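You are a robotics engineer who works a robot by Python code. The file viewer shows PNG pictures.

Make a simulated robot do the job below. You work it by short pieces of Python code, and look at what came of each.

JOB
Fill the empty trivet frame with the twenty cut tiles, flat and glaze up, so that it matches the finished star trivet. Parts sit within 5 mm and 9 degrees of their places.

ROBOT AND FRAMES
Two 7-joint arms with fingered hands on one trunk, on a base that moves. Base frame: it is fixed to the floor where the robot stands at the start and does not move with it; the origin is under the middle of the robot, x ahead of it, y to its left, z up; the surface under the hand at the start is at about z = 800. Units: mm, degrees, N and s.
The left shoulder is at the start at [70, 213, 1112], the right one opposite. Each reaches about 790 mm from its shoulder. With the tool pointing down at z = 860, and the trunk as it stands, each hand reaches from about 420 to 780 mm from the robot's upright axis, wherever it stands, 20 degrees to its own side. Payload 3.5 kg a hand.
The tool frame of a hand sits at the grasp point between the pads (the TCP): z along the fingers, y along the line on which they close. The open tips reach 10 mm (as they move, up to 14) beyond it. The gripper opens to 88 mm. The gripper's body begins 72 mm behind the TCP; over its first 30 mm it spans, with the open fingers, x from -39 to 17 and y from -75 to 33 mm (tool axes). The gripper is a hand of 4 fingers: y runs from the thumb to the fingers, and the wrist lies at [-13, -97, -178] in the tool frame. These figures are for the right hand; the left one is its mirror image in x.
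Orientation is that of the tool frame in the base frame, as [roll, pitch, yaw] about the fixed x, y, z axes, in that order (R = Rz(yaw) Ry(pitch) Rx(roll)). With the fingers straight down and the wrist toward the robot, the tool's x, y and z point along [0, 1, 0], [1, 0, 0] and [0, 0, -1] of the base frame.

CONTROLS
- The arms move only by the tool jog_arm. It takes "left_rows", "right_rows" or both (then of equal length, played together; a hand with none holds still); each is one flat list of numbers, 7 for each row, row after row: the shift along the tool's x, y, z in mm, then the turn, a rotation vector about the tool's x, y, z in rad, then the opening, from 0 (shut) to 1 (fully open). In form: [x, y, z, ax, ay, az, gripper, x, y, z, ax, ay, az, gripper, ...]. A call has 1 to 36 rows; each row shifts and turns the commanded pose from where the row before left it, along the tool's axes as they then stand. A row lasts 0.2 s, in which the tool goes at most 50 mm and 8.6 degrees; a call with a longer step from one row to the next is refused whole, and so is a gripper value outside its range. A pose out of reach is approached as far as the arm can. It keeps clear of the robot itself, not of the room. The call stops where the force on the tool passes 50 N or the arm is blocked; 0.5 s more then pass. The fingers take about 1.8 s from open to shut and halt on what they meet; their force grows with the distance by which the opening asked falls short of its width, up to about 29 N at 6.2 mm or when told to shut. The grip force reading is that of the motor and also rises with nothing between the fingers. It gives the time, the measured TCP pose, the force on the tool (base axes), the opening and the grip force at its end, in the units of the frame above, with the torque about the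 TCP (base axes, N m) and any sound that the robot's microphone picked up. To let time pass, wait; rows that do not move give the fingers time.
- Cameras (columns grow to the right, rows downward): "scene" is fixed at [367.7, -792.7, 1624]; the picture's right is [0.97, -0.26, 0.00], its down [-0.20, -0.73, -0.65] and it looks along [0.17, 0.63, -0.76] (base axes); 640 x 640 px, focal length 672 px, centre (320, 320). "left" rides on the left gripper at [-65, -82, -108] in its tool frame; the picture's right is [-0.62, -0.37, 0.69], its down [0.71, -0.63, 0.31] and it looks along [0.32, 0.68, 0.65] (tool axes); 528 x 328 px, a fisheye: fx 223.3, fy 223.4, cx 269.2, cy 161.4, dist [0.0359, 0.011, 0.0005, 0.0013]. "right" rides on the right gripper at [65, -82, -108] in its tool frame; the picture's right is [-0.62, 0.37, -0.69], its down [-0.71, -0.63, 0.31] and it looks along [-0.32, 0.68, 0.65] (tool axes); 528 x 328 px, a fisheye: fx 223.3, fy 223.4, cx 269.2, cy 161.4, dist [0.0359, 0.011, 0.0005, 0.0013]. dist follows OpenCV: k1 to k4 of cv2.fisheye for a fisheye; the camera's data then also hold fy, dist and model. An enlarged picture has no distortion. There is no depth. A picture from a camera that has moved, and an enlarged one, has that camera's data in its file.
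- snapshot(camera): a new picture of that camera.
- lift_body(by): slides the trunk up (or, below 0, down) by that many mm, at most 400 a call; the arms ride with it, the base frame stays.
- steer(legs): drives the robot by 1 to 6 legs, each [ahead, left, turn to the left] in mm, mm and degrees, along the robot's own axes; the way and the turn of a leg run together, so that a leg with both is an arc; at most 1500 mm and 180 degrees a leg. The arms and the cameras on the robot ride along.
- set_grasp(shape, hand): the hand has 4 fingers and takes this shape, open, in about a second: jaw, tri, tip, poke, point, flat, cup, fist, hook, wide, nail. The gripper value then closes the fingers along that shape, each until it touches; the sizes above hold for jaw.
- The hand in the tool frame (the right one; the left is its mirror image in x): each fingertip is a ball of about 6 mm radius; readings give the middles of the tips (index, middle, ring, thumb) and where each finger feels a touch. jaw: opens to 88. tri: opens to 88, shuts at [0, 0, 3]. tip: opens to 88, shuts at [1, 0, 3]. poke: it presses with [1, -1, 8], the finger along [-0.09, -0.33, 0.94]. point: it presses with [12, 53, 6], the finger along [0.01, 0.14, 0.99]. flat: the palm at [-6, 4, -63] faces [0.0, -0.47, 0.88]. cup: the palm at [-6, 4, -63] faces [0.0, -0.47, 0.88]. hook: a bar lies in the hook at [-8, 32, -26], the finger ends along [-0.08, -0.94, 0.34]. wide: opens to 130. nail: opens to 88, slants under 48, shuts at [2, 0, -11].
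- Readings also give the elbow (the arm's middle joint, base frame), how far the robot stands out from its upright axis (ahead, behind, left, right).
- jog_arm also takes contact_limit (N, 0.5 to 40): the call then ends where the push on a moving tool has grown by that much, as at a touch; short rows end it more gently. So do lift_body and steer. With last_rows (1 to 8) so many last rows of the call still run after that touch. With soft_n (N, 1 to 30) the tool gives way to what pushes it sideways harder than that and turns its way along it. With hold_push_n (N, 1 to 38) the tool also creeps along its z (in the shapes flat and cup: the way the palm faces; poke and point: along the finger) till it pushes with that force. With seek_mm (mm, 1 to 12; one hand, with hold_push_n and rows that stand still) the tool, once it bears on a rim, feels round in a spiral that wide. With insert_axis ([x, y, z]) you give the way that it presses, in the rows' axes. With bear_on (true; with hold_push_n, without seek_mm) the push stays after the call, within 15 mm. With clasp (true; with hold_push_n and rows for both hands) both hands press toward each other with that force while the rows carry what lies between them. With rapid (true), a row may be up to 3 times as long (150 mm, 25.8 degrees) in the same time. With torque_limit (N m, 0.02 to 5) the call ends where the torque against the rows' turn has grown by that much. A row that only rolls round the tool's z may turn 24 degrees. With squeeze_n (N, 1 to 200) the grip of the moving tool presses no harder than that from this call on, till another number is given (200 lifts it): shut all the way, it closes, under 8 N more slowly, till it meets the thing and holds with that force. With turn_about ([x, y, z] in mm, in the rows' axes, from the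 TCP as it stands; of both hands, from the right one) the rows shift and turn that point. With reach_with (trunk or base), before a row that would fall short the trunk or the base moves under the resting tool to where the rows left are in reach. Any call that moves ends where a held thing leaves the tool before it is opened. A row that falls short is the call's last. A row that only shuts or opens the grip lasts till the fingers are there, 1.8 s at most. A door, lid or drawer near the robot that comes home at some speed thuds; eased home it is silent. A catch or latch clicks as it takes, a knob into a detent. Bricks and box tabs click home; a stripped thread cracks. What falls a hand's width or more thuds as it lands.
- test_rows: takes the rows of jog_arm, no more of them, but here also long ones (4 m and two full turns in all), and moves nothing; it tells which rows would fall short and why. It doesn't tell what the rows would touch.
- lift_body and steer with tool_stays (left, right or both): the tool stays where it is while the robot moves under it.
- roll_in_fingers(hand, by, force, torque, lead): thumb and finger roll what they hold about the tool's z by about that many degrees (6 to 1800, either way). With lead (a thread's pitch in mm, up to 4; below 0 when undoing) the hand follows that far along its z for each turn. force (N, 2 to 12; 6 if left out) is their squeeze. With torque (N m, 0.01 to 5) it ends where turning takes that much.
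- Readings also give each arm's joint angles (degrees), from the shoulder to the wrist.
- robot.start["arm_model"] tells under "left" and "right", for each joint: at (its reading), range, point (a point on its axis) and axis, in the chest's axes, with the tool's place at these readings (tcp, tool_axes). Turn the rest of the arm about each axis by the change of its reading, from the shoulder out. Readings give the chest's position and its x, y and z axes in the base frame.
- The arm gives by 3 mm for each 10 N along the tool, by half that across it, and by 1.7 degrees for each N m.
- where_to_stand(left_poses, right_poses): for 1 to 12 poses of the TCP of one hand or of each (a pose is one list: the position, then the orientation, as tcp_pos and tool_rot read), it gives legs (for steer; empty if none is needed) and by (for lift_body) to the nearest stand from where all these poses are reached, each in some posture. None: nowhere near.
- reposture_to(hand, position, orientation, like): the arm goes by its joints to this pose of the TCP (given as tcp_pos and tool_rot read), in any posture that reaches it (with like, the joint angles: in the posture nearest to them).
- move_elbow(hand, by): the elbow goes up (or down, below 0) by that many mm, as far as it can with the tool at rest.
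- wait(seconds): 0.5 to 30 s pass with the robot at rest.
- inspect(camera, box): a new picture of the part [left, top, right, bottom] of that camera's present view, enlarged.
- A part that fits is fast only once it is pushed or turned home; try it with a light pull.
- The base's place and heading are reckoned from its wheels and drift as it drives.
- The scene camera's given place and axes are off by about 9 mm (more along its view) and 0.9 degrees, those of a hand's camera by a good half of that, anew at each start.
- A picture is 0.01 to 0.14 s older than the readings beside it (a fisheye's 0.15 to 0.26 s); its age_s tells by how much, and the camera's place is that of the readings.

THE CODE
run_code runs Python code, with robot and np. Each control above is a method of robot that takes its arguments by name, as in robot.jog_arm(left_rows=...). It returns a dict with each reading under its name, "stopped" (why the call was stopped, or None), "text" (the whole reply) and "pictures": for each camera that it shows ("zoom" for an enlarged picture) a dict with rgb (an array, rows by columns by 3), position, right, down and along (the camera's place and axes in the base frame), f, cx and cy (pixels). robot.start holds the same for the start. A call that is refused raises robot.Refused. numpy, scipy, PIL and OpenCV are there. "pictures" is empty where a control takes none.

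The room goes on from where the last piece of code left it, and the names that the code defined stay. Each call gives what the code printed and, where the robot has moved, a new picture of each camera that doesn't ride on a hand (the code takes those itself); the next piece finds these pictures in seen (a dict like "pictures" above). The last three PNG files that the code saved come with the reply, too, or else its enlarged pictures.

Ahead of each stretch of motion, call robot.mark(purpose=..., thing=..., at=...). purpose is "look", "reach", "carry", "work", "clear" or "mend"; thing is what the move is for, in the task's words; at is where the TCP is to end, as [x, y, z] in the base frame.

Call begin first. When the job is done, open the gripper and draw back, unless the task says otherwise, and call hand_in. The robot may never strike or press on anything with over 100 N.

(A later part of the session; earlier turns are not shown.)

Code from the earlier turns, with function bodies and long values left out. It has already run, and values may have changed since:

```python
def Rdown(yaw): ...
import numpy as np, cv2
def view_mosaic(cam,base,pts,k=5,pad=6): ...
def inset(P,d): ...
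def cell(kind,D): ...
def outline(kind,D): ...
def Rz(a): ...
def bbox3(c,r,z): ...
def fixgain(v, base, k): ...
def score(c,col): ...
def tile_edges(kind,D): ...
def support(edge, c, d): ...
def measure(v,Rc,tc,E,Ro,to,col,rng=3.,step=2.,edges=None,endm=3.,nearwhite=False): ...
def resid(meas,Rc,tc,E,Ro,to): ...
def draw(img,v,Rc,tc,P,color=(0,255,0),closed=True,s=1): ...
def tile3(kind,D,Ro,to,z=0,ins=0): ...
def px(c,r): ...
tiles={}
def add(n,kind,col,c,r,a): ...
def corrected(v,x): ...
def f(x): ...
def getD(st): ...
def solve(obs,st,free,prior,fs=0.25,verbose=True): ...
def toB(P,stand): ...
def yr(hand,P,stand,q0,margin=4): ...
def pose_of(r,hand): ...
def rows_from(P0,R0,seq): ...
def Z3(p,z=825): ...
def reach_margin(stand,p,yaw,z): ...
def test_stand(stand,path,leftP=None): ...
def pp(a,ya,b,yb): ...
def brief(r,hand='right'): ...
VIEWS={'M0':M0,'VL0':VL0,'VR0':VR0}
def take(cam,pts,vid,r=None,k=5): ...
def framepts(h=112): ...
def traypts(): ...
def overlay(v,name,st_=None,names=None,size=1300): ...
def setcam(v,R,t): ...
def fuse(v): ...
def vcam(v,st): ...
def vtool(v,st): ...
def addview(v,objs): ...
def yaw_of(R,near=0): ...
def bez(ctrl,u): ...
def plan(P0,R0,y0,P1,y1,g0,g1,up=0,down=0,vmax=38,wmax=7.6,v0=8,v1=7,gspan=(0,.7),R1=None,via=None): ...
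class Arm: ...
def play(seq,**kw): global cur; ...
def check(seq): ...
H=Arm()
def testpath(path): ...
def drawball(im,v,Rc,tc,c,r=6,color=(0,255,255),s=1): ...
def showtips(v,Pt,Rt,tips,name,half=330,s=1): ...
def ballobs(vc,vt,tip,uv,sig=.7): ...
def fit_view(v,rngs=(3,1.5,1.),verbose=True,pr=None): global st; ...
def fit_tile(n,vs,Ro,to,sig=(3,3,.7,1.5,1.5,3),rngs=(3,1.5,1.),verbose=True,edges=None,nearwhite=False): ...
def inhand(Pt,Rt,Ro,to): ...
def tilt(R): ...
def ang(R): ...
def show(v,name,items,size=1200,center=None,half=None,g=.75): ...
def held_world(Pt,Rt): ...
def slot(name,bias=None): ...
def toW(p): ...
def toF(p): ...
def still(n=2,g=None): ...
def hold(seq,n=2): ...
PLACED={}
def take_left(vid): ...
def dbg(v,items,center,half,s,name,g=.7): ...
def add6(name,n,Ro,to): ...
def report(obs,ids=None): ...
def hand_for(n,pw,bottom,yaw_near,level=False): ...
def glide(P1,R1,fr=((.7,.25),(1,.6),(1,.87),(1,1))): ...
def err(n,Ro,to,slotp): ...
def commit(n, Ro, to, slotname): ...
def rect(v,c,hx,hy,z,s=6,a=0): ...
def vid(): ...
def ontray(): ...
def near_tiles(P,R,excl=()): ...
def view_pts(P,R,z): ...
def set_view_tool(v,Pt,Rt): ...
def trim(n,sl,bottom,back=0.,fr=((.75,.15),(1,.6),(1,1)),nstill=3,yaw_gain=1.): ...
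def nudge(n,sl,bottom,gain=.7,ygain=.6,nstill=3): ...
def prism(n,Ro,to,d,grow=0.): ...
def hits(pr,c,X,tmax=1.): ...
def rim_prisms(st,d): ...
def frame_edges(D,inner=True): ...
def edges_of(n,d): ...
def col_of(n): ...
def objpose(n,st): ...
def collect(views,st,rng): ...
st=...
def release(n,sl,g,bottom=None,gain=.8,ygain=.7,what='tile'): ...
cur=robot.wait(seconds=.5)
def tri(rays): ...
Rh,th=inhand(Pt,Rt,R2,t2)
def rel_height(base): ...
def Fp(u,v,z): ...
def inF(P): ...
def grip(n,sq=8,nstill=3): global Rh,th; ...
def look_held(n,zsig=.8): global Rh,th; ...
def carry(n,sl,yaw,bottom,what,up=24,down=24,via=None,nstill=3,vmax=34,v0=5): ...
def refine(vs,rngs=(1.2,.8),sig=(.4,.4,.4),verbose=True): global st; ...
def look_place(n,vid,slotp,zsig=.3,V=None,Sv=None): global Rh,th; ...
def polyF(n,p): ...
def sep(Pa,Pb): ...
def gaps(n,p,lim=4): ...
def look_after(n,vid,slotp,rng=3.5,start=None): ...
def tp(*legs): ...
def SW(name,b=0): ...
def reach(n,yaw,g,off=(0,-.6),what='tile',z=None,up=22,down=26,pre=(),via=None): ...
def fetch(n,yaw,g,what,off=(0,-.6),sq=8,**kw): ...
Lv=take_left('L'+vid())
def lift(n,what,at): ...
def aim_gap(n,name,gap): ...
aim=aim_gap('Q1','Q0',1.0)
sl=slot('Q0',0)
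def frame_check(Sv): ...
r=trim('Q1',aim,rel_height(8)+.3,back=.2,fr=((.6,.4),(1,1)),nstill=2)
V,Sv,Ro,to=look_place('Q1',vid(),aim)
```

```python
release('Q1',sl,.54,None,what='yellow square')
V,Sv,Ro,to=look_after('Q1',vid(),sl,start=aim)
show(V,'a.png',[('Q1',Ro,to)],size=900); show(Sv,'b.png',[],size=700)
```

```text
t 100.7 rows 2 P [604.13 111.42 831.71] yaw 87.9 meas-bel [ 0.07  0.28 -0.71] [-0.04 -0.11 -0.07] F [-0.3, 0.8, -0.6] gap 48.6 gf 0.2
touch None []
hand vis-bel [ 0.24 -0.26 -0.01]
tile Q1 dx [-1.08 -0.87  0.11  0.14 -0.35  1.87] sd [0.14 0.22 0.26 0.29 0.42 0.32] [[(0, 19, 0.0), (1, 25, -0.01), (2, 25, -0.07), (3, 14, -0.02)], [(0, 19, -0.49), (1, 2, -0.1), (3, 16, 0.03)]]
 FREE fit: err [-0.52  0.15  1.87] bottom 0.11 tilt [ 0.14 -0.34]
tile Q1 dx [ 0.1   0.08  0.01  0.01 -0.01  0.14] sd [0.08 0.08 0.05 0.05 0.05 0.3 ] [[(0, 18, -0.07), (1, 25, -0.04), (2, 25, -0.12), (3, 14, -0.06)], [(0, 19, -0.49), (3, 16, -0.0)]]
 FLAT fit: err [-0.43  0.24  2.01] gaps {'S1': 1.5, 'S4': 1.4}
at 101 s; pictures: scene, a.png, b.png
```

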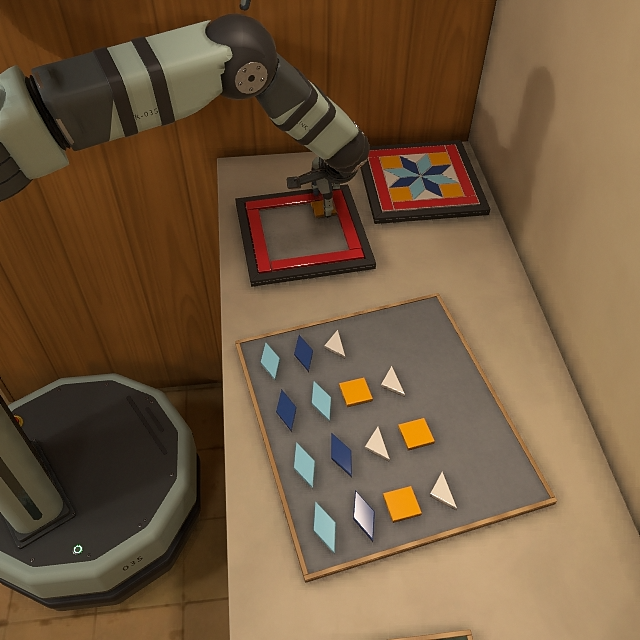

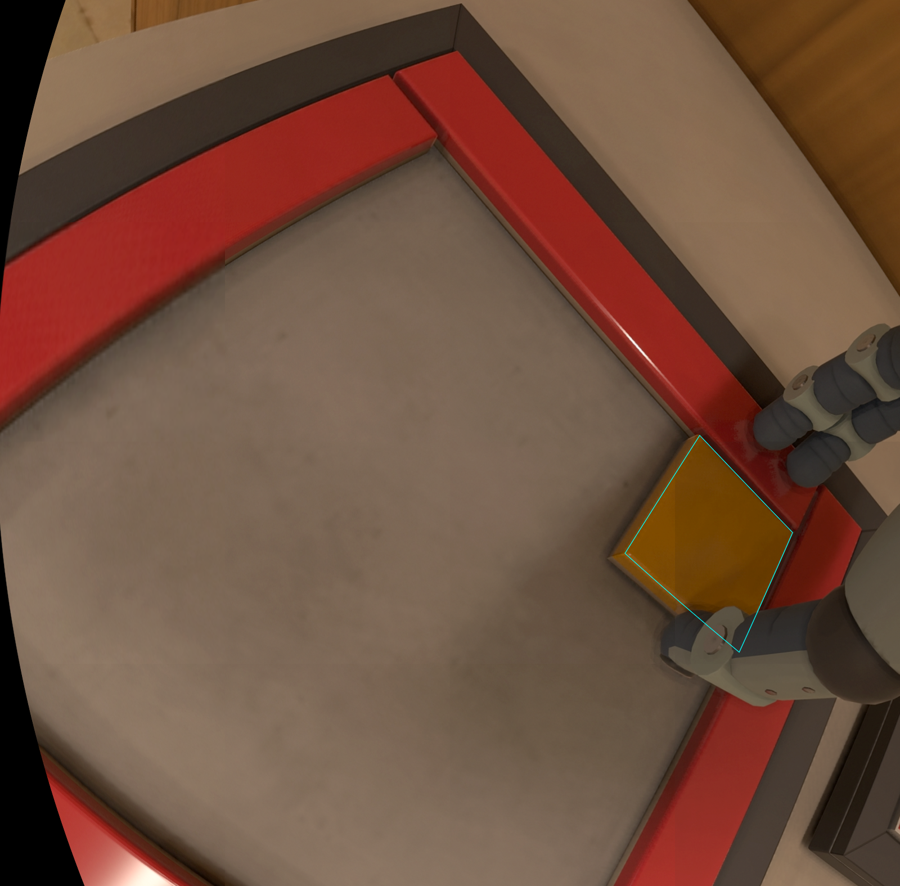

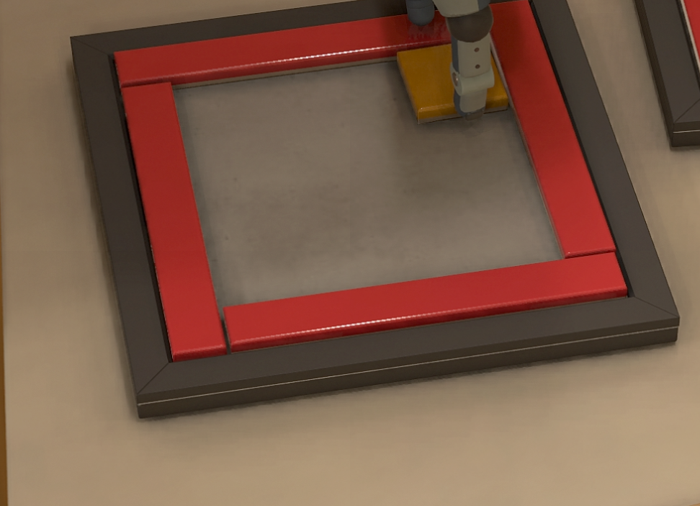

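```python
commit('Q1',Ro,to,'Q0')
def bring(n,pyaw,g,name,aimf,yaw,what,off=(0,-.6),sq=6,hover=1.0,rkw={},ckw={}):
    global V,Sv,Ro,to,aim,sl
    sl=slot(name,0); aim=aimf() if callable(aimf) else aimf
    if not fetch(n,pyaw,g,what,off=off,sq=sq,**rkw): print('STOP at the pick'); return False
    if not lift(n,what,np.r_[toW(aim)[:2],831]) or th[2]>2.35 or np.abs(tilt(H.liftV[1])).max()>4 or cur['right_gripper_force']<sq*.6:
        print('STOP after the lift'); show(H.liftV[0],'a.png',[(n,)+tuple(H.liftV[1:])],size=900); return False
    r=carry(n,aim,yaw,rel_height(8)+hover,what,**ckw)
    if not r or r['stopped']: print('STOP in the carry'); return False
    V,Sv,Ro,to=look_place(n,vid(),aim); show(V,'a.png',[(n,Ro,to),'frame']+list(PLACED),size=800)
    return True
ok=bring('Q2',st['Q2'][2]+90,.56,'Q1',lambda:aim_gap('Q2','Q1',1.7),87,'yellow square'); print(ok,rel_height(8))
```

```text
t 105.0 rows 21 P [ 548.48 -287.    819.2 ] yaw 91.5 meas-bel [-1.18 -1.8  -0.6 ] [ 0.   -0.2  -0.41] F [0.0, -0.1, 1.1] gap 49.7 gf 0.1
touch [None, [-9.9, 30.2, 10.0], None, None]
R57 376 mad 0.06 out 0.00
view R57 [ 1.13  0.31  0.3  -0.04  0.17 -0.  ] sd [0.04 0.09 0.1  0.06 0.08 0.03] {'D2': 50, 'L3': 43, 'D1': 50, 'L2': 76, 'D3': 56, 'T1': 25, 'Q2': 61, 'T3': 7, 'T2': 8}
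vis-bel [-0.85 -1.21 -0.23] [ 0.05 -0.02 -0.46]
tile in tool [-0.88  0.6   2.17] z 818.9742785415924
t 106.3 rows 4 P [ 548.48 -287.    817.2 ] yaw 91.5 meas-bel [-0.58  1.1   1.5 ] [0.09 0.2  0.19] F [-1.2, 2.2, 6.2] gap 34.9 gf 0.0
tips [[7.6, 23.0, 3.7], [-7.0, 20.5, 3.4], [-20.9, -6.3, -46.5], [-0.2, -29.4, 2.6]] touch [[9.7, 23.6, 10.5], [-7.1, 16.6, 5.1], None, [0.3, -22.8, 3.0]] Fmean [-0.38, 0.54, 6.06]
t 107.2 rows 2 P [ 548.48 -287.    817.2 ] yaw 91.5 meas-bel [-0.28  0.9   1.3 ] [0.2  0.11 0.19] F [-0.4, 1.9, 4.5] gap 32.1 gf 5.9
tips [[7.9, 19.1, 3.3], [-7.0, 19.0, 2.6], [-21.1, -6.3, -49.0], [-0.2, -29.4, 2.6]] touch [[8.1, 17.1, 8.3], [-6.8, 14.5, 2.8], None, [0.5, -23.9, 2.8]]
vis-bel [-0.56  1.76  1.39] points 316
tile Q2 dx [ 0.88 -2.37  0.01 -0.18  0.02  0.35] sd [0.12 0.18 0.19 0.43 0.42 0.35] [[(0, 14, -0.02), (1, 25, 0.0), (2, 25, -0.01), (3, 9, -0.01)]]
moved [ 0.88 -2.37] 0.35 tilt [-0.18  0.02]
IN HAND [-1.33 -4.77  1.76] turn 270.20
t 108.6 rows 6 P [ 548.48 -287.    826.2 ] yaw 91.5 meas-bel [-0.58  0.8  -1.4 ] [-0.1   0.1   0.09] F [0.5, 0.0, -0.4] gap 30.9 gf 5.6
[[8.2, 17.7, 4.0], [-7.9, 18.4, 3.8], [-20.7, -4.3, -55.2], [-0.2, -29.4, 2.6]] [[8.0, 13.4, 3.9], [-8.1, 13.9, 3.1], None, [-0.2, -24.4, 2.3]]
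vis-bel [-0.45  0.08 -1.62]
tile Q2 dx [-0.07 -0.27  0.09 -0.93  0.92  0.15] sd [0.27 0.4  0.55 0.57 0.55 0.35] [[(0, 14, -0.02), (1, 25, -0.01), (2, 25, -0.01), (3, 9, 0.0)]]
IN HAND [-1.25 -5.04  1.68] turn 270.34 tilt [-1.44  0.84] clear 6.1
t 113.2 rows 21 P [506.19 118.22 832.14] yaw 86.8 meas-bel [-1.39  0.18  3.46] [ 0.19 -0.11 -0.06] F [0.7, 0.9, 0.6] gap 30.8 gf 6.0
touch [[8.1, 14.0, 4.4], [-7.6, 14.1, 3.8], None, [0.1, -23.6, 2.1]] q [111.9, 6.6, 0.4, 97.7, -31.8, 0.1, -66.6] elbow [430.3, -56.7, 1281.4]
tile Q2 dx [ 0.17 -0.11 -0.01 -0.27  0.91  0.1 ] sd [0.17 0.23 0.28 0.49 0.47 0.4 ] [[(0, 14, 0.01), (1, 20, -0.0), (2, 25, 0.01), (3, 9, -0.01)]]
R60 249 mad 0.05 out 0.01
S60 487 mad 0.03 out 0.01
  updated {'S2': array([-0.01, -0.39,  0.04])}
hand [505.12 118.17 836.32] vis-bel [-1.07 -0.06  4.18] [ 0.06 -0.15  0.01] v [-0.05 -0.14  0.18 -0.12  0.01  0.04]
 HAND CAM: err [-0.89 -0.21  0.1 ] bottom 13.79 tilt [-1.43  1.57] in hand [-1.42 -5.14  1.69] turn 270.43
tile Q2 dx [ 0.28  0.08  0.   -0.01 -0.01  0.09] sd [0.11 0.15 0.05 0.1  0.1  0.46] [[(0, 18, -0.02), (1, 8, 0.12), (3, 15, 0.01)]]
 SCENE: err [-0.62 -0.12  0.19]
 gaps {'S2': 0.8, 'S4': 2.0}
True 8.621197891001797
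at 113 s; pictures: scene, b.png, a.png
```

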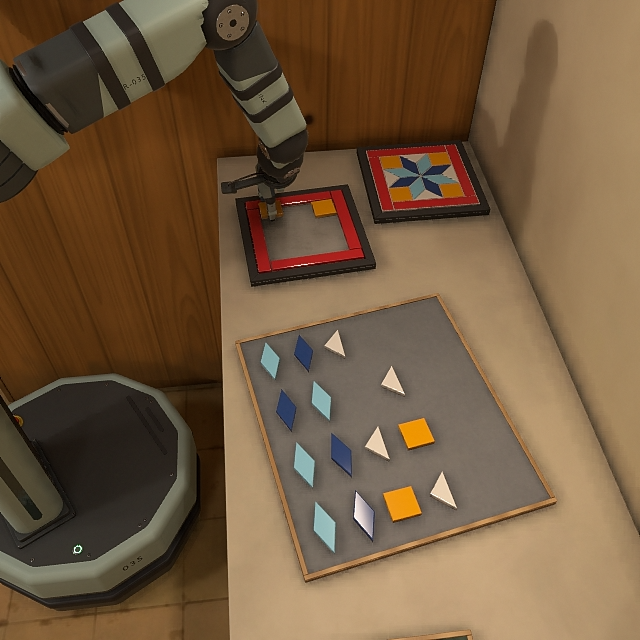

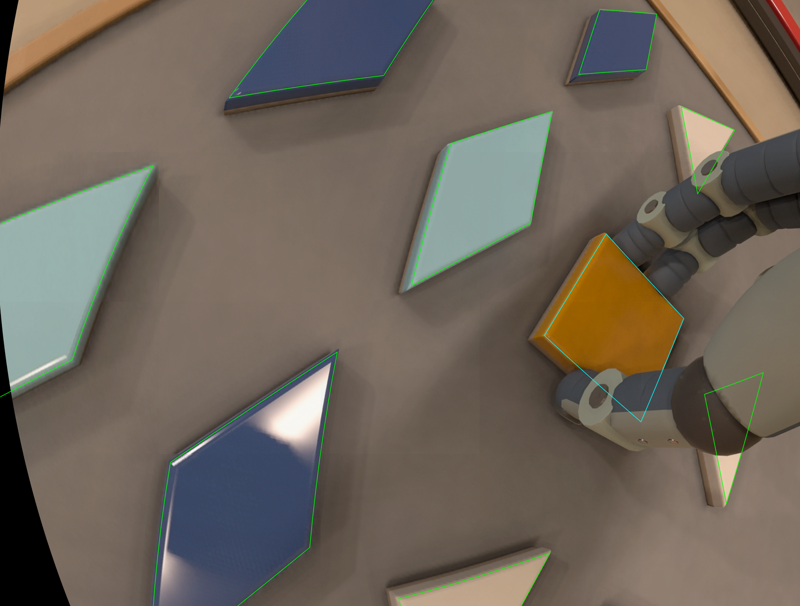

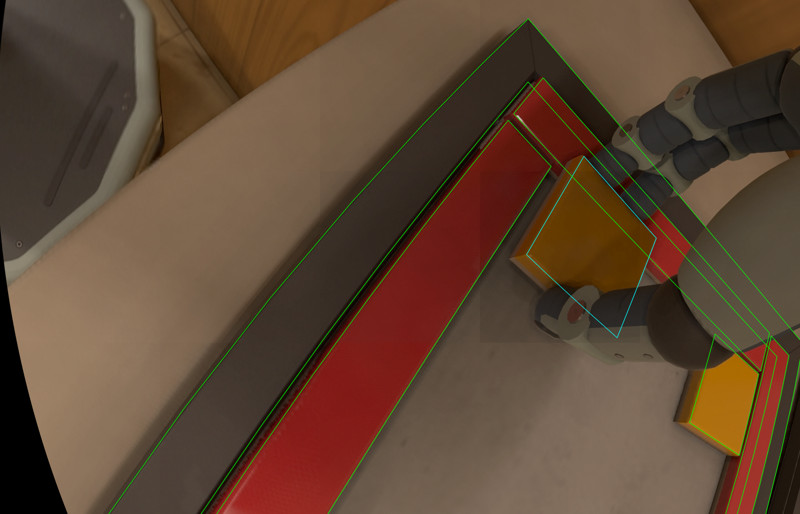

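```python
def settle(n,g,what,lo=.7,tol=(1.6,1.6,2.5),maxtrim=2,zt=1.3,base=8):
    """trims until the held tile is clear of its neighbours, then lets go"""
    global V,Sv,Ro,to
    for i in range(maxtrim+1):
        e=err(n,Ro,to,aim); b=to[2]-8-st['floor'][0]; gp=gaps(n,toF(np.r_[to[:2],ang(Ro)]))
        if min(gp.values(),default=9)>=lo and (np.abs(e)<=tol).all() and b<=rel_height(base)+zt: break
        if i==maxtrim: print('NOT released'); show(V,'a.png',[(n,Ro,to),'frame']+list(PLACED),size=800); return False
        if i==0 and b>rel_height(base)+2: trim(n,aim,rel_height(base)+.1,back=0,fr=((.6,.55),(1,1)),nstill=2)
        else: nudge(n,aim,min(b,rel_height(base)+.3),gain=.85,ygain=.9,nstill=2)
        if cur['stopped']: return False
        V,Sv,Ro,to=look_place(n,vid(),aim)
    H.before=toF(np.r_[to[:2],ang(Ro)])
    release(n,sl,g,None,what=what)
    V,Sv,Ro,to=look_after(n,vid(),sl,start=H.before); print(' shift on release',err(n,Ro,to,H.before),'yaw of hand %.0f'%H.y)
    show(V,'a.png',[(n,Ro,to)],size=800); show(Sv,'b.png',[],size=700)
    return True
settle('Q2',.56,'yellow square')
```

```text
trim [ 0.91  0.17 -5.07] -0.10
t 114.1 rows 4 P [506.03 118.34 831.25] yaw 86.7 meas-bel [-1.13  0.66  0.05] [ 0.21  0.09 -0.07] F [0.2, -0.1, 2.9] gap 31.0 gf 6.4
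tile Q2 dx [-0.12 -0.28  0.05  0.32 -1.35  0.26] sd [0.17 0.23 0.28 0.51 0.52 0.42] [[(0, 12, -0.05), (1, 20, -0.02), (2, 25, -0.01), (3, 9, -0.01)]]
R61 246 mad 0.04 out 0.00
S61 483 mad 0.03 out 0.01
hand [505.92 119.39 830.99] vis-bel [-0.12  1.05 -0.26] [ 0.05 -0.03  0.12] v [ 0.47  0.77 -0.28 -0.1  -0.07  0.17]
 HAND CAM: err [-0.27  0.76  0.4 ] bottom 8.52 tilt [-1.12  0.34] in hand [-1.31 -5.43  1.63] turn 270.70
tile Q2 dx [ 0.53  0.12  0.   -0.01 -0.01  0.63] sd [0.12 0.16 0.05 0.1  0.1  0.54] [[(0, 17, -0.01), (1, 8, 0.08), (3, 15, 0.06)]]
 SCENE: err [0.26 0.91 1.02]
 gaps {'S2': 1.5, 'S4': 1.0}
t 116.0 rows 2 P [505.92 119.39 830.99] yaw 86.8 meas-bel [-1.02 -0.59  0.11] [ 0.05  0.02 -0.19] F [-1.0, -0.4, 0.6] gap 48.9 gf 0.0
touch None []
hand vis-bel [ 0.36 -0.39 -0.77]
tile Q2 dx [-1.2  -1.89  0.01  0.18  0.49  0.23] sd [0.11 0.22 0.25 0.31 0.58 0.37] [[(0, 15, 0.09), (1, 25, -0.01), (3, 12, -0.09)], [(0, 25, -0.02), (3, 18, 0.06)]]
 FREE fit: err [-0.9  -0.91  0.63] bottom 0.01 tilt [0.18 0.49]
tile Q2 dx [-0.05  0.02 -0.    0.    0.   -0.19] sd [0.08 0.08 0.05 0.05 0.05 0.3 ] [[(0, 15, 0.13), (1, 25, -0.04), (3, 12, -0.11)], [(0, 25, -0.04), (3, 18, 0.03)]]
 FLAT fit: err [-0.94 -0.89  0.44] gaps {'S2': 0.3, 'S4': 2.9}
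 shift on release [-1.15 -1.93  0.04] yaw of hand 87
at 116 s; pictures: scene, a.png, b.png
```

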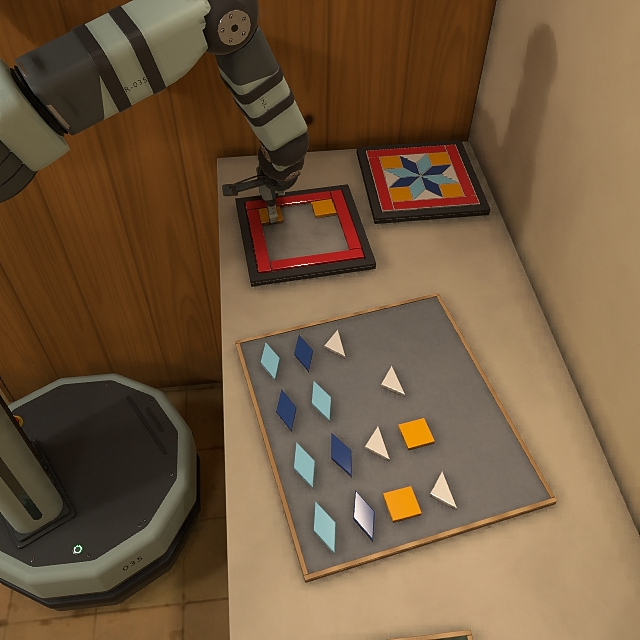

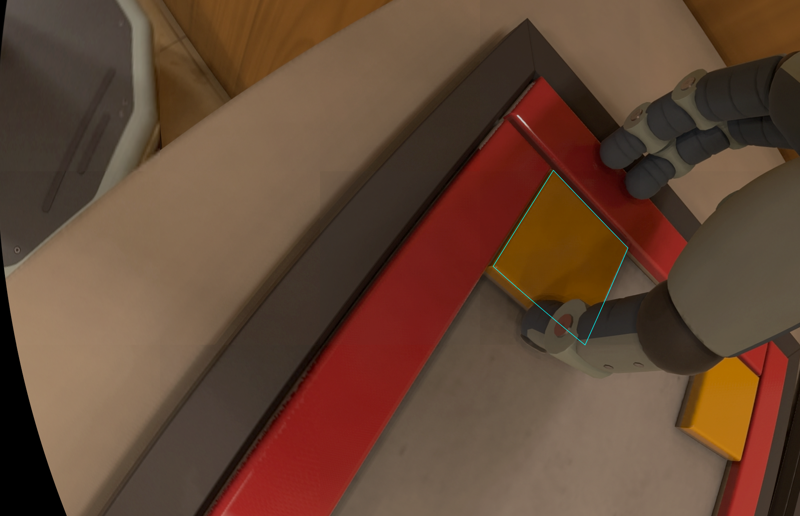

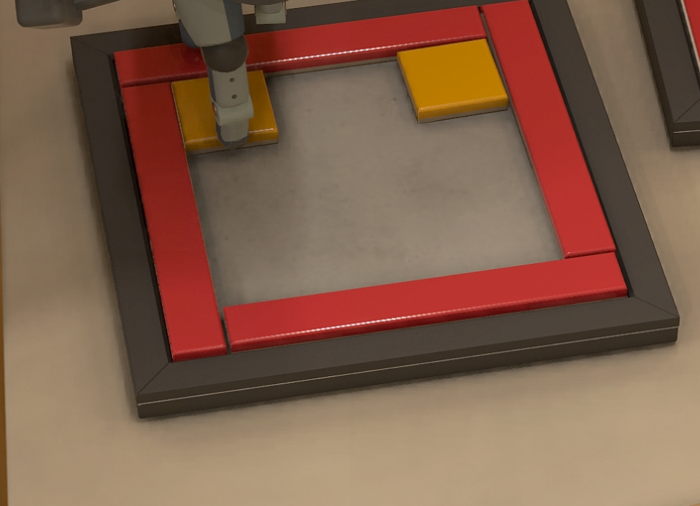

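```python
commit('Q2',Ro,to,'Q1'); ZP=817.4
def rel_height(base): return base+0.7+max(0,10.2-(H.thz+8))
ok=bring('Q3',st['Q3'][2],.55,'Q3',lambda:aim_gap('Q3','Q3',1.7),-3,'yellow square',hover=-.3); print(ok,rel_height(8))
if ok: settle('Q3',.57,'yellow square')
```

```text
t 120.7 rows 23 P [ 610.68 -374.45  819.2 ] yaw 2.2 meas-bel [ 0.22 -1.25 -1.5 ] [ 0.01 -0.2   0.13] F [-0.4, -1.4, 3.6] gap 48.2 gf 0.1
touch [None, [-10.0, 29.2, 9.5], None, [2.7, -34.2, 9.7]]
R63 200 mad 0.05 out 0.00
view R63 [-0.34 -0.64  0.44  0.05  0.08  0.07] sd [0.07 0.14 0.12 0.07 0.1  0.05] {'L2': 33, 'T3': 44, 'Q4': 34, 'T2': 21, 'Q3': 47, 'T4': 21}
vis-bel [-0.13 -0.8  -1.  ] [ 0.1  -0.09  0.19]
tile in tool [ 0.79 -0.44  1.4 ] z 818.203160159293
t 122.0 rows 4 P [ 610.68 -374.45  817.4 ] yaw 2.2 meas-bel [ 1.62  0.35 -0.2 ] [ 0.1  -0.1   0.13] F [0.0, -0.4, 6.1] gap 36.8 gf 2.5
tips [[6.9, 22.4, 2.9], [-8.0, 22.0, 2.5], [-21.2, -6.1, -47.1], [-1.1, -28.3, 3.2]] touch [[9.5, 22.0, 8.6], None, None, [2.2, -28.8, 8.5]] Fmean [-0.42, -0.53, 5.67]
t 122.9 rows 2 P [ 610.68 -374.45  817.4 ] yaw 2.2 meas-bel [-0.88  0.75 -0.1 ] [0.19 0.21 0.23] F [-1.0, -0.6, 6.7] gap 34.3 gf 6.2
tips [[7.0, 20.7, 3.5], [-6.7, 21.4, 2.9], [-20.8, -6.0, -52.2], [-1.3, -26.6, 2.7]] touch [[7.5, 17.6, 4.0], [-7.9, 16.6, 3.5], None, [0.8, -27.2, 5.6]]
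vis-bel [-0.33  1.22  0.73] points 155
tile Q3 dx [-2.72  0.23 -0.01  0.1  -0.23 -0.23] sd [0.2  0.38 0.2  0.83 0.47 0.79] [[(0, 25, -0.04), (2, 9, -0.02), (3, 14, -0.0)]]
moved [-2.72  0.23] -0.23 tilt [ 0.1  -0.23]
IN HAND [-0.89 -3.02  1.34] turn 359.57
t 124.2 rows 6 P [ 610.68 -374.45  826.4 ] yaw 2.2 meas-bel [ 0.22  0.35 -1.8 ] [0.2  0.11 0.23] F [0.1, -0.7, -0.7] gap 34.0 gf 5.7
[[7.0, 20.7, 3.5], [-6.7, 21.4, 2.9], [-21.1, -3.9, -55.9], [0.6, -26.9, 2.2]] [[6.4, 16.6, 3.1], [-6.6, 17.6, 2.7], None, [0.4, -21.7, 3.3]]
vis-bel [ 0.46 -0.2  -3.24]
tile Q3 dx [ 0.57 -1.56 -0.86  3.41 -0.56  0.92] sd [0.47 0.3  0.62 0.6  0.67 0.44] [[(0, 25, 0.0), (1, 24, 0.05), (2, 9, 0.01), (3, 14, 0.08)]]
IN HAND [-2.48 -2.52  2.2 ] turn 0.44 tilt [ 3.51 -0.88] clear 4.1
t 128.3 rows 20 P [601.34  14.69 831.44] yaw -3.4 meas-bel [ 1.76  2.31 -1.34] [-0.18  0.31 -0.35] F [0.8, -0.9, 0.5] gap 34.6 gf 5.8
touch [[7.8, 17.5, 3.6], [-7.9, 17.5, 2.8], None, [-1.3, -22.5, 2.4]] q [111.4, 9.1, 14.4, 99.3, 29.6, 22.5, 20.5] elbow [433.8, -64.8, 1281.9]
tile Q3 dx [ 0.68  1.25 -0.01 -1.18  0.99 -0.29] sd [0.25 0.18 0.29 1.02 0.55 0.59] [[(0, 21, 0.02), (1, 21, -0.01), (2, 8, 0.02), (3, 2, -0.81)]]
R66 450 mad 0.04 out 0.00
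S66 350 mad 0.04 out 0.00
hand [603.29  16.02 831.14] vis-bel [ 1.95  1.33 -0.3 ] [-0.2   0.3  -0.27] v [ 0.29 -0.55  0.55 -0.06 -0.01  0.01]
 HAND CAM: err [ 2.48  2.71 -0.55] bottom 8.11 tilt [ 1.8  -0.03] in hand [-1.19 -1.92  2.21] turn 0.17
tile Q3 dx [-0.46  1.38  0.   -0.03  0.    0.11] sd [0.2  0.14 0.05 0.1  0.1  0.65] [[(0, 11, 0.18), (1, 13, 0.28), (3, 25, 0.18)]]
 SCENE: err [ 1.94  4.06 -0.44]
 gaps {'S1': -1.0}
True 8.7
nudge [-2.24 -2.18  0.01] 0.50
t 129.0 rows 3 P [601.05  13.83 831.16] yaw -3.1 meas-bel [-0.15 -0.73  0.14] [-0.19 -0.12  0.03] F [0.5, -0.2, 0.4] gap 34.6 gf 6.6
tile Q3 dx [ 0.02 -0.03  0.11 -2.28  0.19 -0.93] sd [0.24 0.18 0.28 0.76 0.54 0.64] [[(0, 22, -0.03), (1, 23, -0.05), (2, 8, 0.01), (3, 6, -0.22)]]
R67 474 mad 0.03 out 0.00
S67 324 mad 0.04 out 0.00
hand [600.92  13.2  831.19] vis-bel [-0.14 -0.63  0.03] [-0.25 -0.11  0.02] v [-0.26  0.31 -0.24 -0.02 -0.01 -0.04]
 HAND CAM: err [ 0.3  -0.27 -0.95] bottom 8.26 tilt [-0.55 -0.22] in hand [-1.22 -1.9   2.09] turn 359.25
tile Q3 dx [-0.17  1.76  0.    0.03  0.   -0.8 ] sd [0.21 0.12 0.05 0.1  0.1  0.57] [[(0, 10, 0.09), (1, 12, -0.21), (3, 25, -0.04)]]
 SCENE: err [ 0.04  1.48 -1.75]
 gaps {'S1': 1.0, 'S3': 1.2}
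t 130.6 rows 2 P [600.92  13.2  831.19] yaw -3.1 meas-bel [ 0.08 -0.    0.11] [ 0.07 -0.    0.01] F [0.2, 0.3, 0.2] gap 48.8 gf 0.0
touch None []
hand vis-bel [ 0.45 -0.39  0.67]
tile Q3 dx [-0.01  1.5   0.06 -3.03 -0.2   1.47] sd [0.1  0.12 0.12 0.51 0.5  0.35] [[(0, 14, -0.04), (1, 24, -0.07), (2, 13, 0.02), (3, 20, -0.05)], [(0, 22, 0.02), (1, 16, 0.01)]]
 FREE fit: err [0.67 2.03 0.53] bottom 0.06 tilt [-3.03 -0.24]
tile Q3 dx [-0.02 -0.99 -0.   -0.   -0.    0.82] sd [0.07 0.09 0.05 0.05 0.05 0.36] [[(0, 16, -0.03), (1, 5, -0.81), (2, 13, -0.07), (3, 19, -0.01)], [(0, 22, -0.01), (1, 16, 0.02)]]
 FLAT fit: err [0.7  1.04 1.35] gaps {'S1': 1.2, 'S3': 1.5}
 shift on release [-0.06  0.5   2.3 ] yaw of hand -3
at 131 s; pictures: scene, a.png, b.png
```

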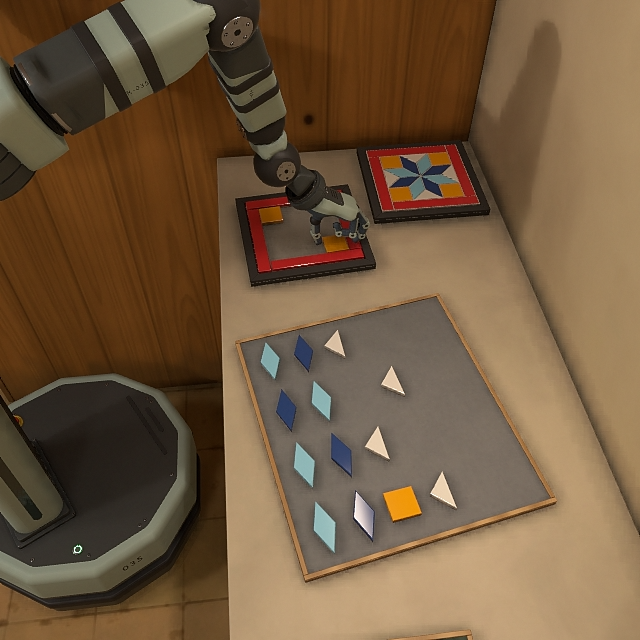

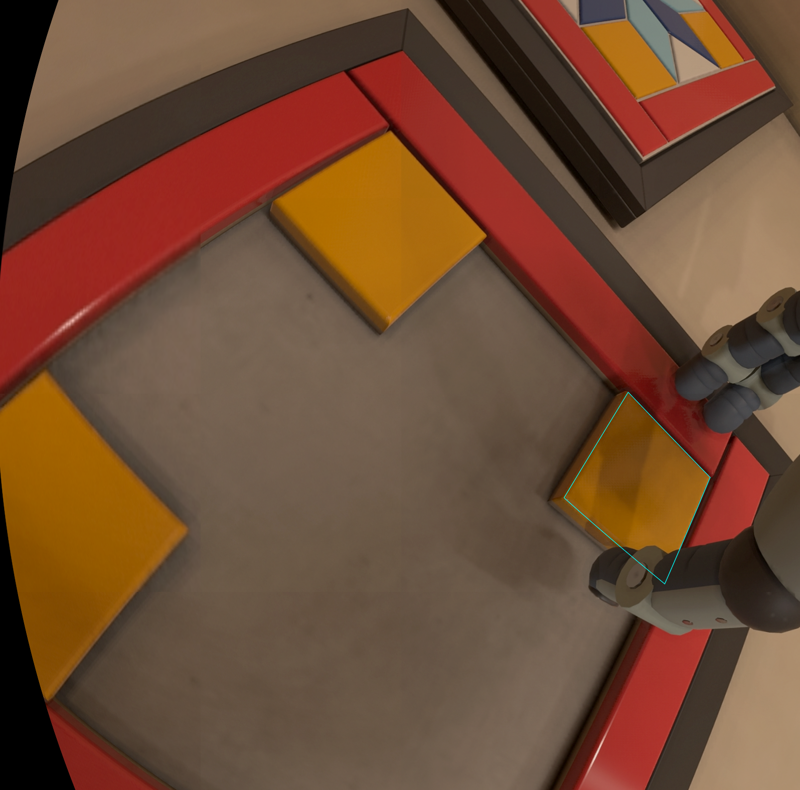

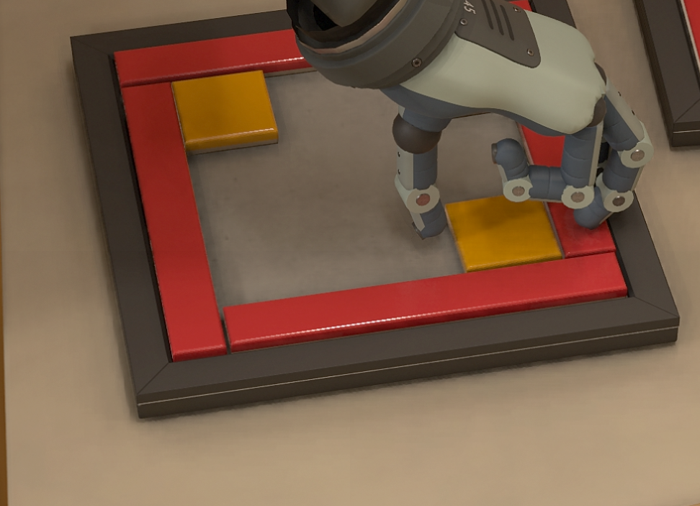

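```python
dbg(V,[('Q3',Ro,to)],to,230,2.4,'a.png',.6)
Vh=VIEWS['R67']; dbg(Vh,[Vh['held'][0]],Vh['held'][0][2],230,2.4,'b.png',.6)
Vl,Rl,tl=H.liftV; dbg(Vl,[('Q3',Rl,tl)],tl,230,2.4,'c.png',.6)
```

```text
at 131 s; pictures: a.png, b.png, c.png
```

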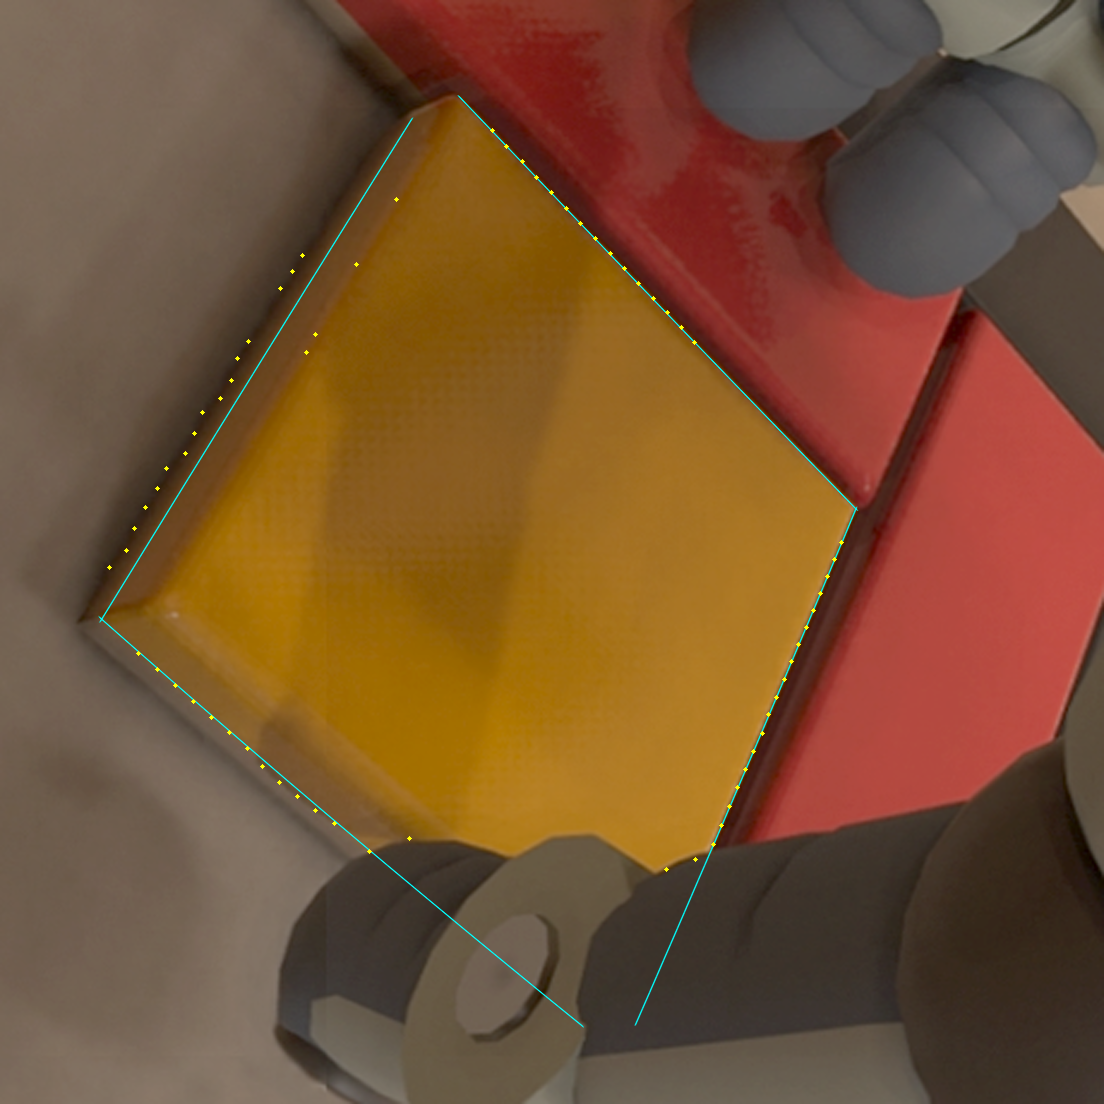

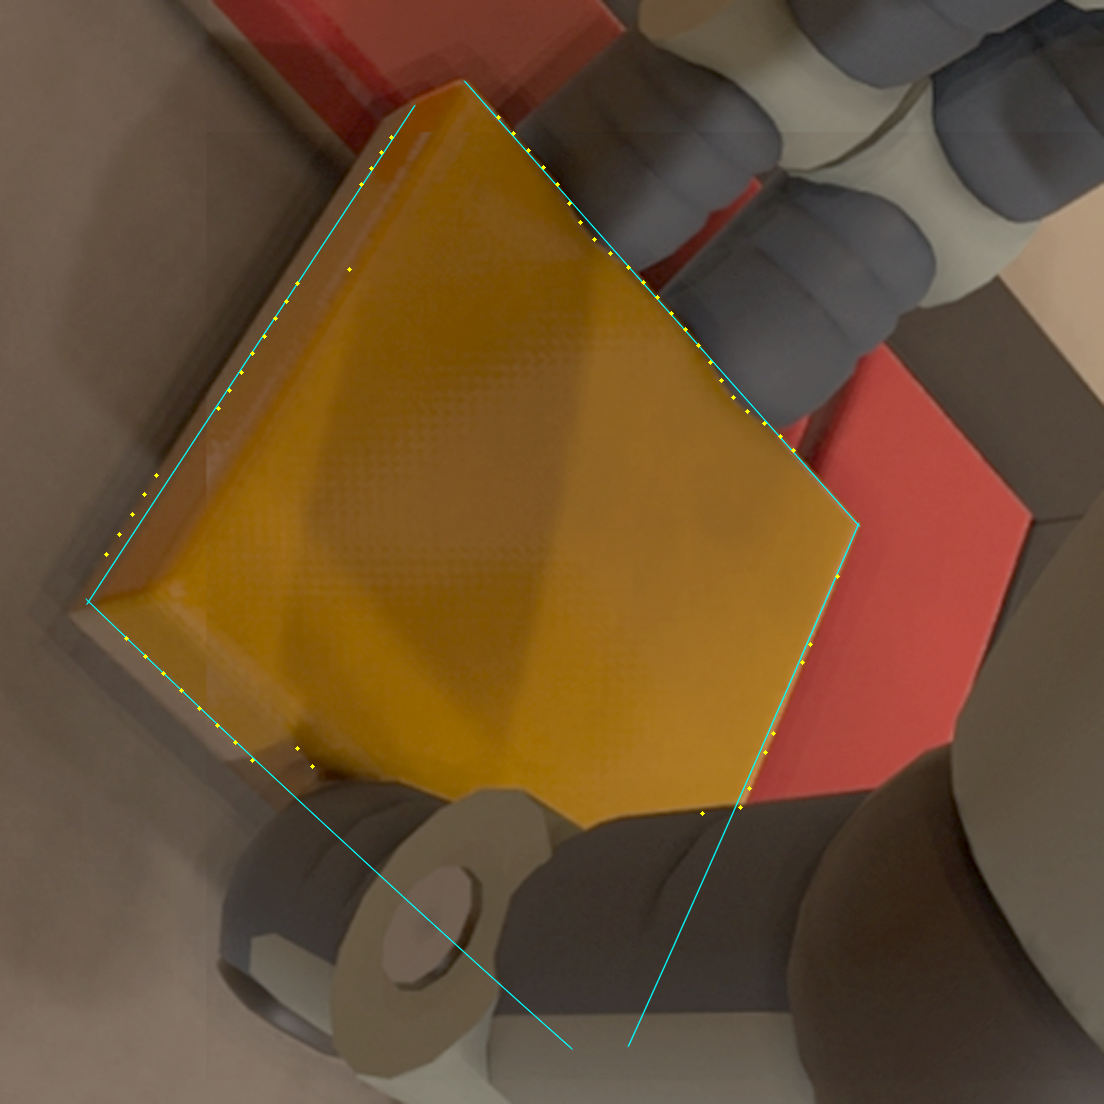

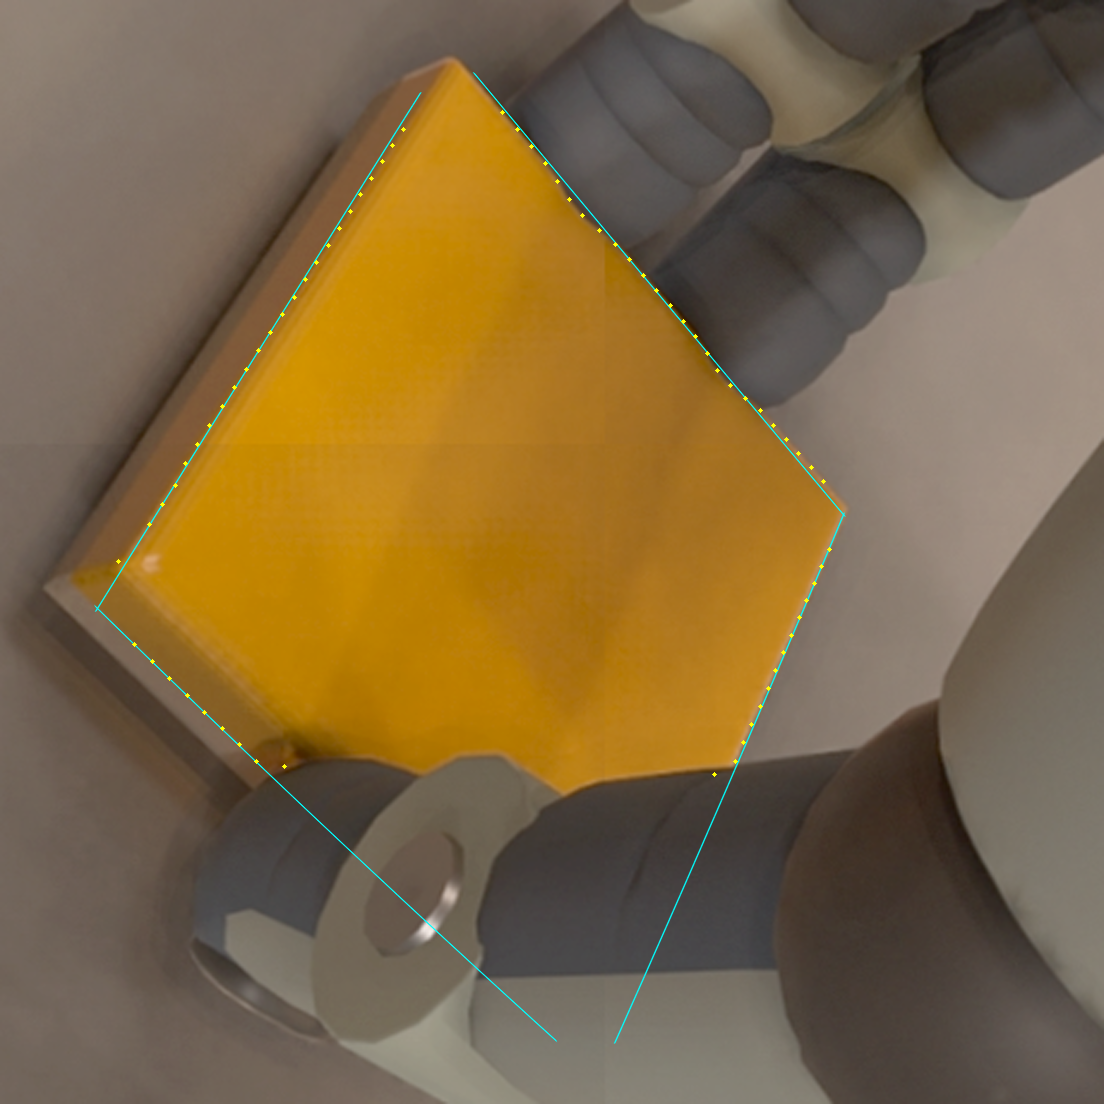

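```python
s2=open('lib2.py').read()
s2=s2.replace("nearwhite=False,occ=()):","nearwhite=False,occ=(),nearrng=.7,avoid=()):")
s2=s2.replace("    ss=np.arange(-rng-1,rng+1.001,0.1)\n","    rng0=rng\n")
s2=s2.replace("        pts=p0+prof[:,:1]*n+prof[:,1:]*np.array([0,0,1.]); q=pts[np.argmax(pts@m)]\n","""        rng=rng0
        if near and col not in('frame','red') and m[2]<-.1:
            if nearrng<=0 or rng0>1.6: continue
            rng=min(rng0,nearrng)
        ss=np.arange(-rng-1,rng+1.001,0.1)
        pts=p0+prof[:,:1]*n+prof[:,1:]*np.array([0,0,1.]); q=pts[np.argmax(pts@m)]
""")
s2=s2.replace("        for pr,tm in occ:\n","""        for a_ in avoid:
            dv=Ro.T@(a_-to)-(q+ts[:,None]*e); ok&=~((np.abs(dv@e)<4.6)&(np.abs(dv@n)<7.5))
        for pr,tm in occ:
""")
s2=s2.replace("MINSTEP=dict(red=.12,yel=.2,","MINSTEP=dict(red=.12,yel=.13,").replace("score(c,'yel')>.55","score(c,'yel')>.45")
open('lib2.py','w').write(s2); exec(s2)
s6=open('lib6.py').read().replace("nearwhite=False,occ=()):","nearwhite=False,occ=(),avoid=()):").replace("occ=occ)","occ=occ,avoid=avoid)"); open('lib6.py','w').write(s6); exec(s6)
def tipsW(v):
    Pt,Rt=vtool(v,st); t=v['tips'].copy(); t[0,0],t[1,0],t[3,0]=7,-7,0
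    return [Pt+Rt@t[i] for i in(0,1,3)]
RN=(3,1.7,1.2,.7)
for i in('R64','R65','R66','R67'):
    v=VIEWS[i]; Pt,Rt=vtool(v,st); Rh0=Rdown(0).T@Rz(-.4); th0=np.array([-.9,-3,1.35])
    vs=[v]+([VIEWS['S'+i[1:]]] if 'S'+i[1:] in VIEWS else [])
    for vv in ([v],vs)[:len(vs)]:
        R2,t2=fit_tile('Q3',vv,Rt@Rh0,Pt+Rt@th0,sig=(1.5,1.5,.4,1,1,2),rngs=RN,avoid=tipsW(v)); print('   ',i,len(vv),'in hand',inhand(Pt,Rt,R2,t2)[1],'turn %.2f'%(ang(R2)-yaw_of(Rt)),tilt(R2),err('Q3',R2,t2,sl))
d=getD(st); occ=[(prism(m,*objpose(m,st),d),1.) for m in PLACED]+[(p,1.) for p in rim_prisms(st,d)]
R2,t2=fit_tile('Q3',[V,Sv],Ro,to,sig=(2,2,1.5,5,5,4),rngs=RN,occ=occ); print(err('Q3',R2,t2,sl),t2[2]-st['floor'][0]-8,tilt(R2))
Ro,to=fit_tile('Q3',[V,Sv],Ro,to,sig=(2,2,.05,.05,.05,3),rngs=RN,occ=occ); print(err('Q3',Ro,to,sl))
dbg(V,[('Q3',Ro,to)],to,230,1.2,'a.png',.6)
```

```text
tile Q3 dx [-0.05  0.01  0.07  0.05 -0.49  0.05] sd [0.3  0.43 0.37 0.82 0.54 0.76] [[(0, 12, -0.02), (2, 9, -0.02), (3, 14, -0.0)]]
    R64 1 in hand [-0.89 -3.05  1.28] turn -0.35 [ 0.26 -0.29] [  28.7  -384.86    4.93]
tile Q3 dx [-0.02  0.37  0.09 -0.02 -0.26 -0.72] sd [0.27 0.18 0.34 0.49 0.5  0.4 ] [[(0, 12, -0.01), (1, 20, -0.02), (2, 9, -0.01), (3, 14, -0.02)]]
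    R65 1 in hand [-0.53 -3.01  1.26] turn -1.12 [ 0.2  -0.18] [  29.58 -385.88    4.15]
tile Q3 dx [ 0.6  -0.02  0.09  0.16  0.36  0.05] sd [0.26 0.2  0.34 0.48 0.49 0.41] [[(0, 11, 0.02), (1, 22, -0.01), (2, 9, 0.01), (3, 15, -0.01)]]
    R66 1 in hand [-0.88 -2.4   1.25] turn -0.35 [-0.04  0.66] [ 2.47  3.83 -1.07]
tile Q3 dx [ 0.6  -0.03  0.09  0.26  0.47 -0.04] sd [0.12 0.06 0.08 0.27 0.38 0.34] [[(0, 10, -0.02), (1, 22, -0.03), (2, 9, -0.01), (3, 15, -0.02)], [(0, 4, -0.01), (1, 12, -0.03), (3, 25, -0.02)]]
    R66 2 in hand [-0.89 -2.4   1.26] turn -0.44 [0.07 0.77] [ 2.46  3.82 -1.16]
tile Q3 dx [ 0.6  -0.04  0.09  0.06  0.37  0.  ] sd [0.27 0.2  0.34 0.48 0.5  0.45] [[(0, 10, 0.01), (1, 20, -0.02), (2, 9, 0.02), (3, 15, -0.01)]]
    R67 1 in hand [-0.91 -2.4   1.26] turn -0.40 [-0.21  0.28] [ 0.26  0.85 -0.6 ]
tile Q3 dx [ 0.32  0.2   0.51  0.27  0.64 -0.09] sd [0.13 0.07 0.09 0.27 0.39 0.4 ] [[(0, 11, 0.01), (1, 20, 0.02), (2, 9, 0.01), (3, 15, -0.01)], [(0, 3, -0.5), (1, 13, -0.03), (3, 25, 0.01)]]
    R67 2 in hand [-0.68 -2.69  0.84] turn -0.49 [0.   0.56] [-0.03  1.08 -0.69]
tile Q3 dx [ 0.02  0.83 -0.07 -2.32 -0.58 -1.19] sd [0.09 0.13 0.12 0.53 0.45 0.34] [[(0, 21, 0.01), (1, 13, -0.06), (2, 15, -0.0), (3, 19, -0.09)], [(0, 22, -0.04), (1, 16, -0.01)]]
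[0.68 1.86 0.17] -0.07755738936600665 [-2.33 -0.56]
tile Q3 dx [ 0.01  0.01 -0.   -0.   -0.    0.08] sd [0.07 0.09 0.05 0.05 0.05 0.34] [[(0, 20, -0.04), (1, 4, -0.33), (2, 14, -0.07), (3, 19, 0.0)], [(0, 22, -0.01), (1, 16, 0.02)]]
[0.71 1.05 1.43]
at 131 s; pictures: a.png
```

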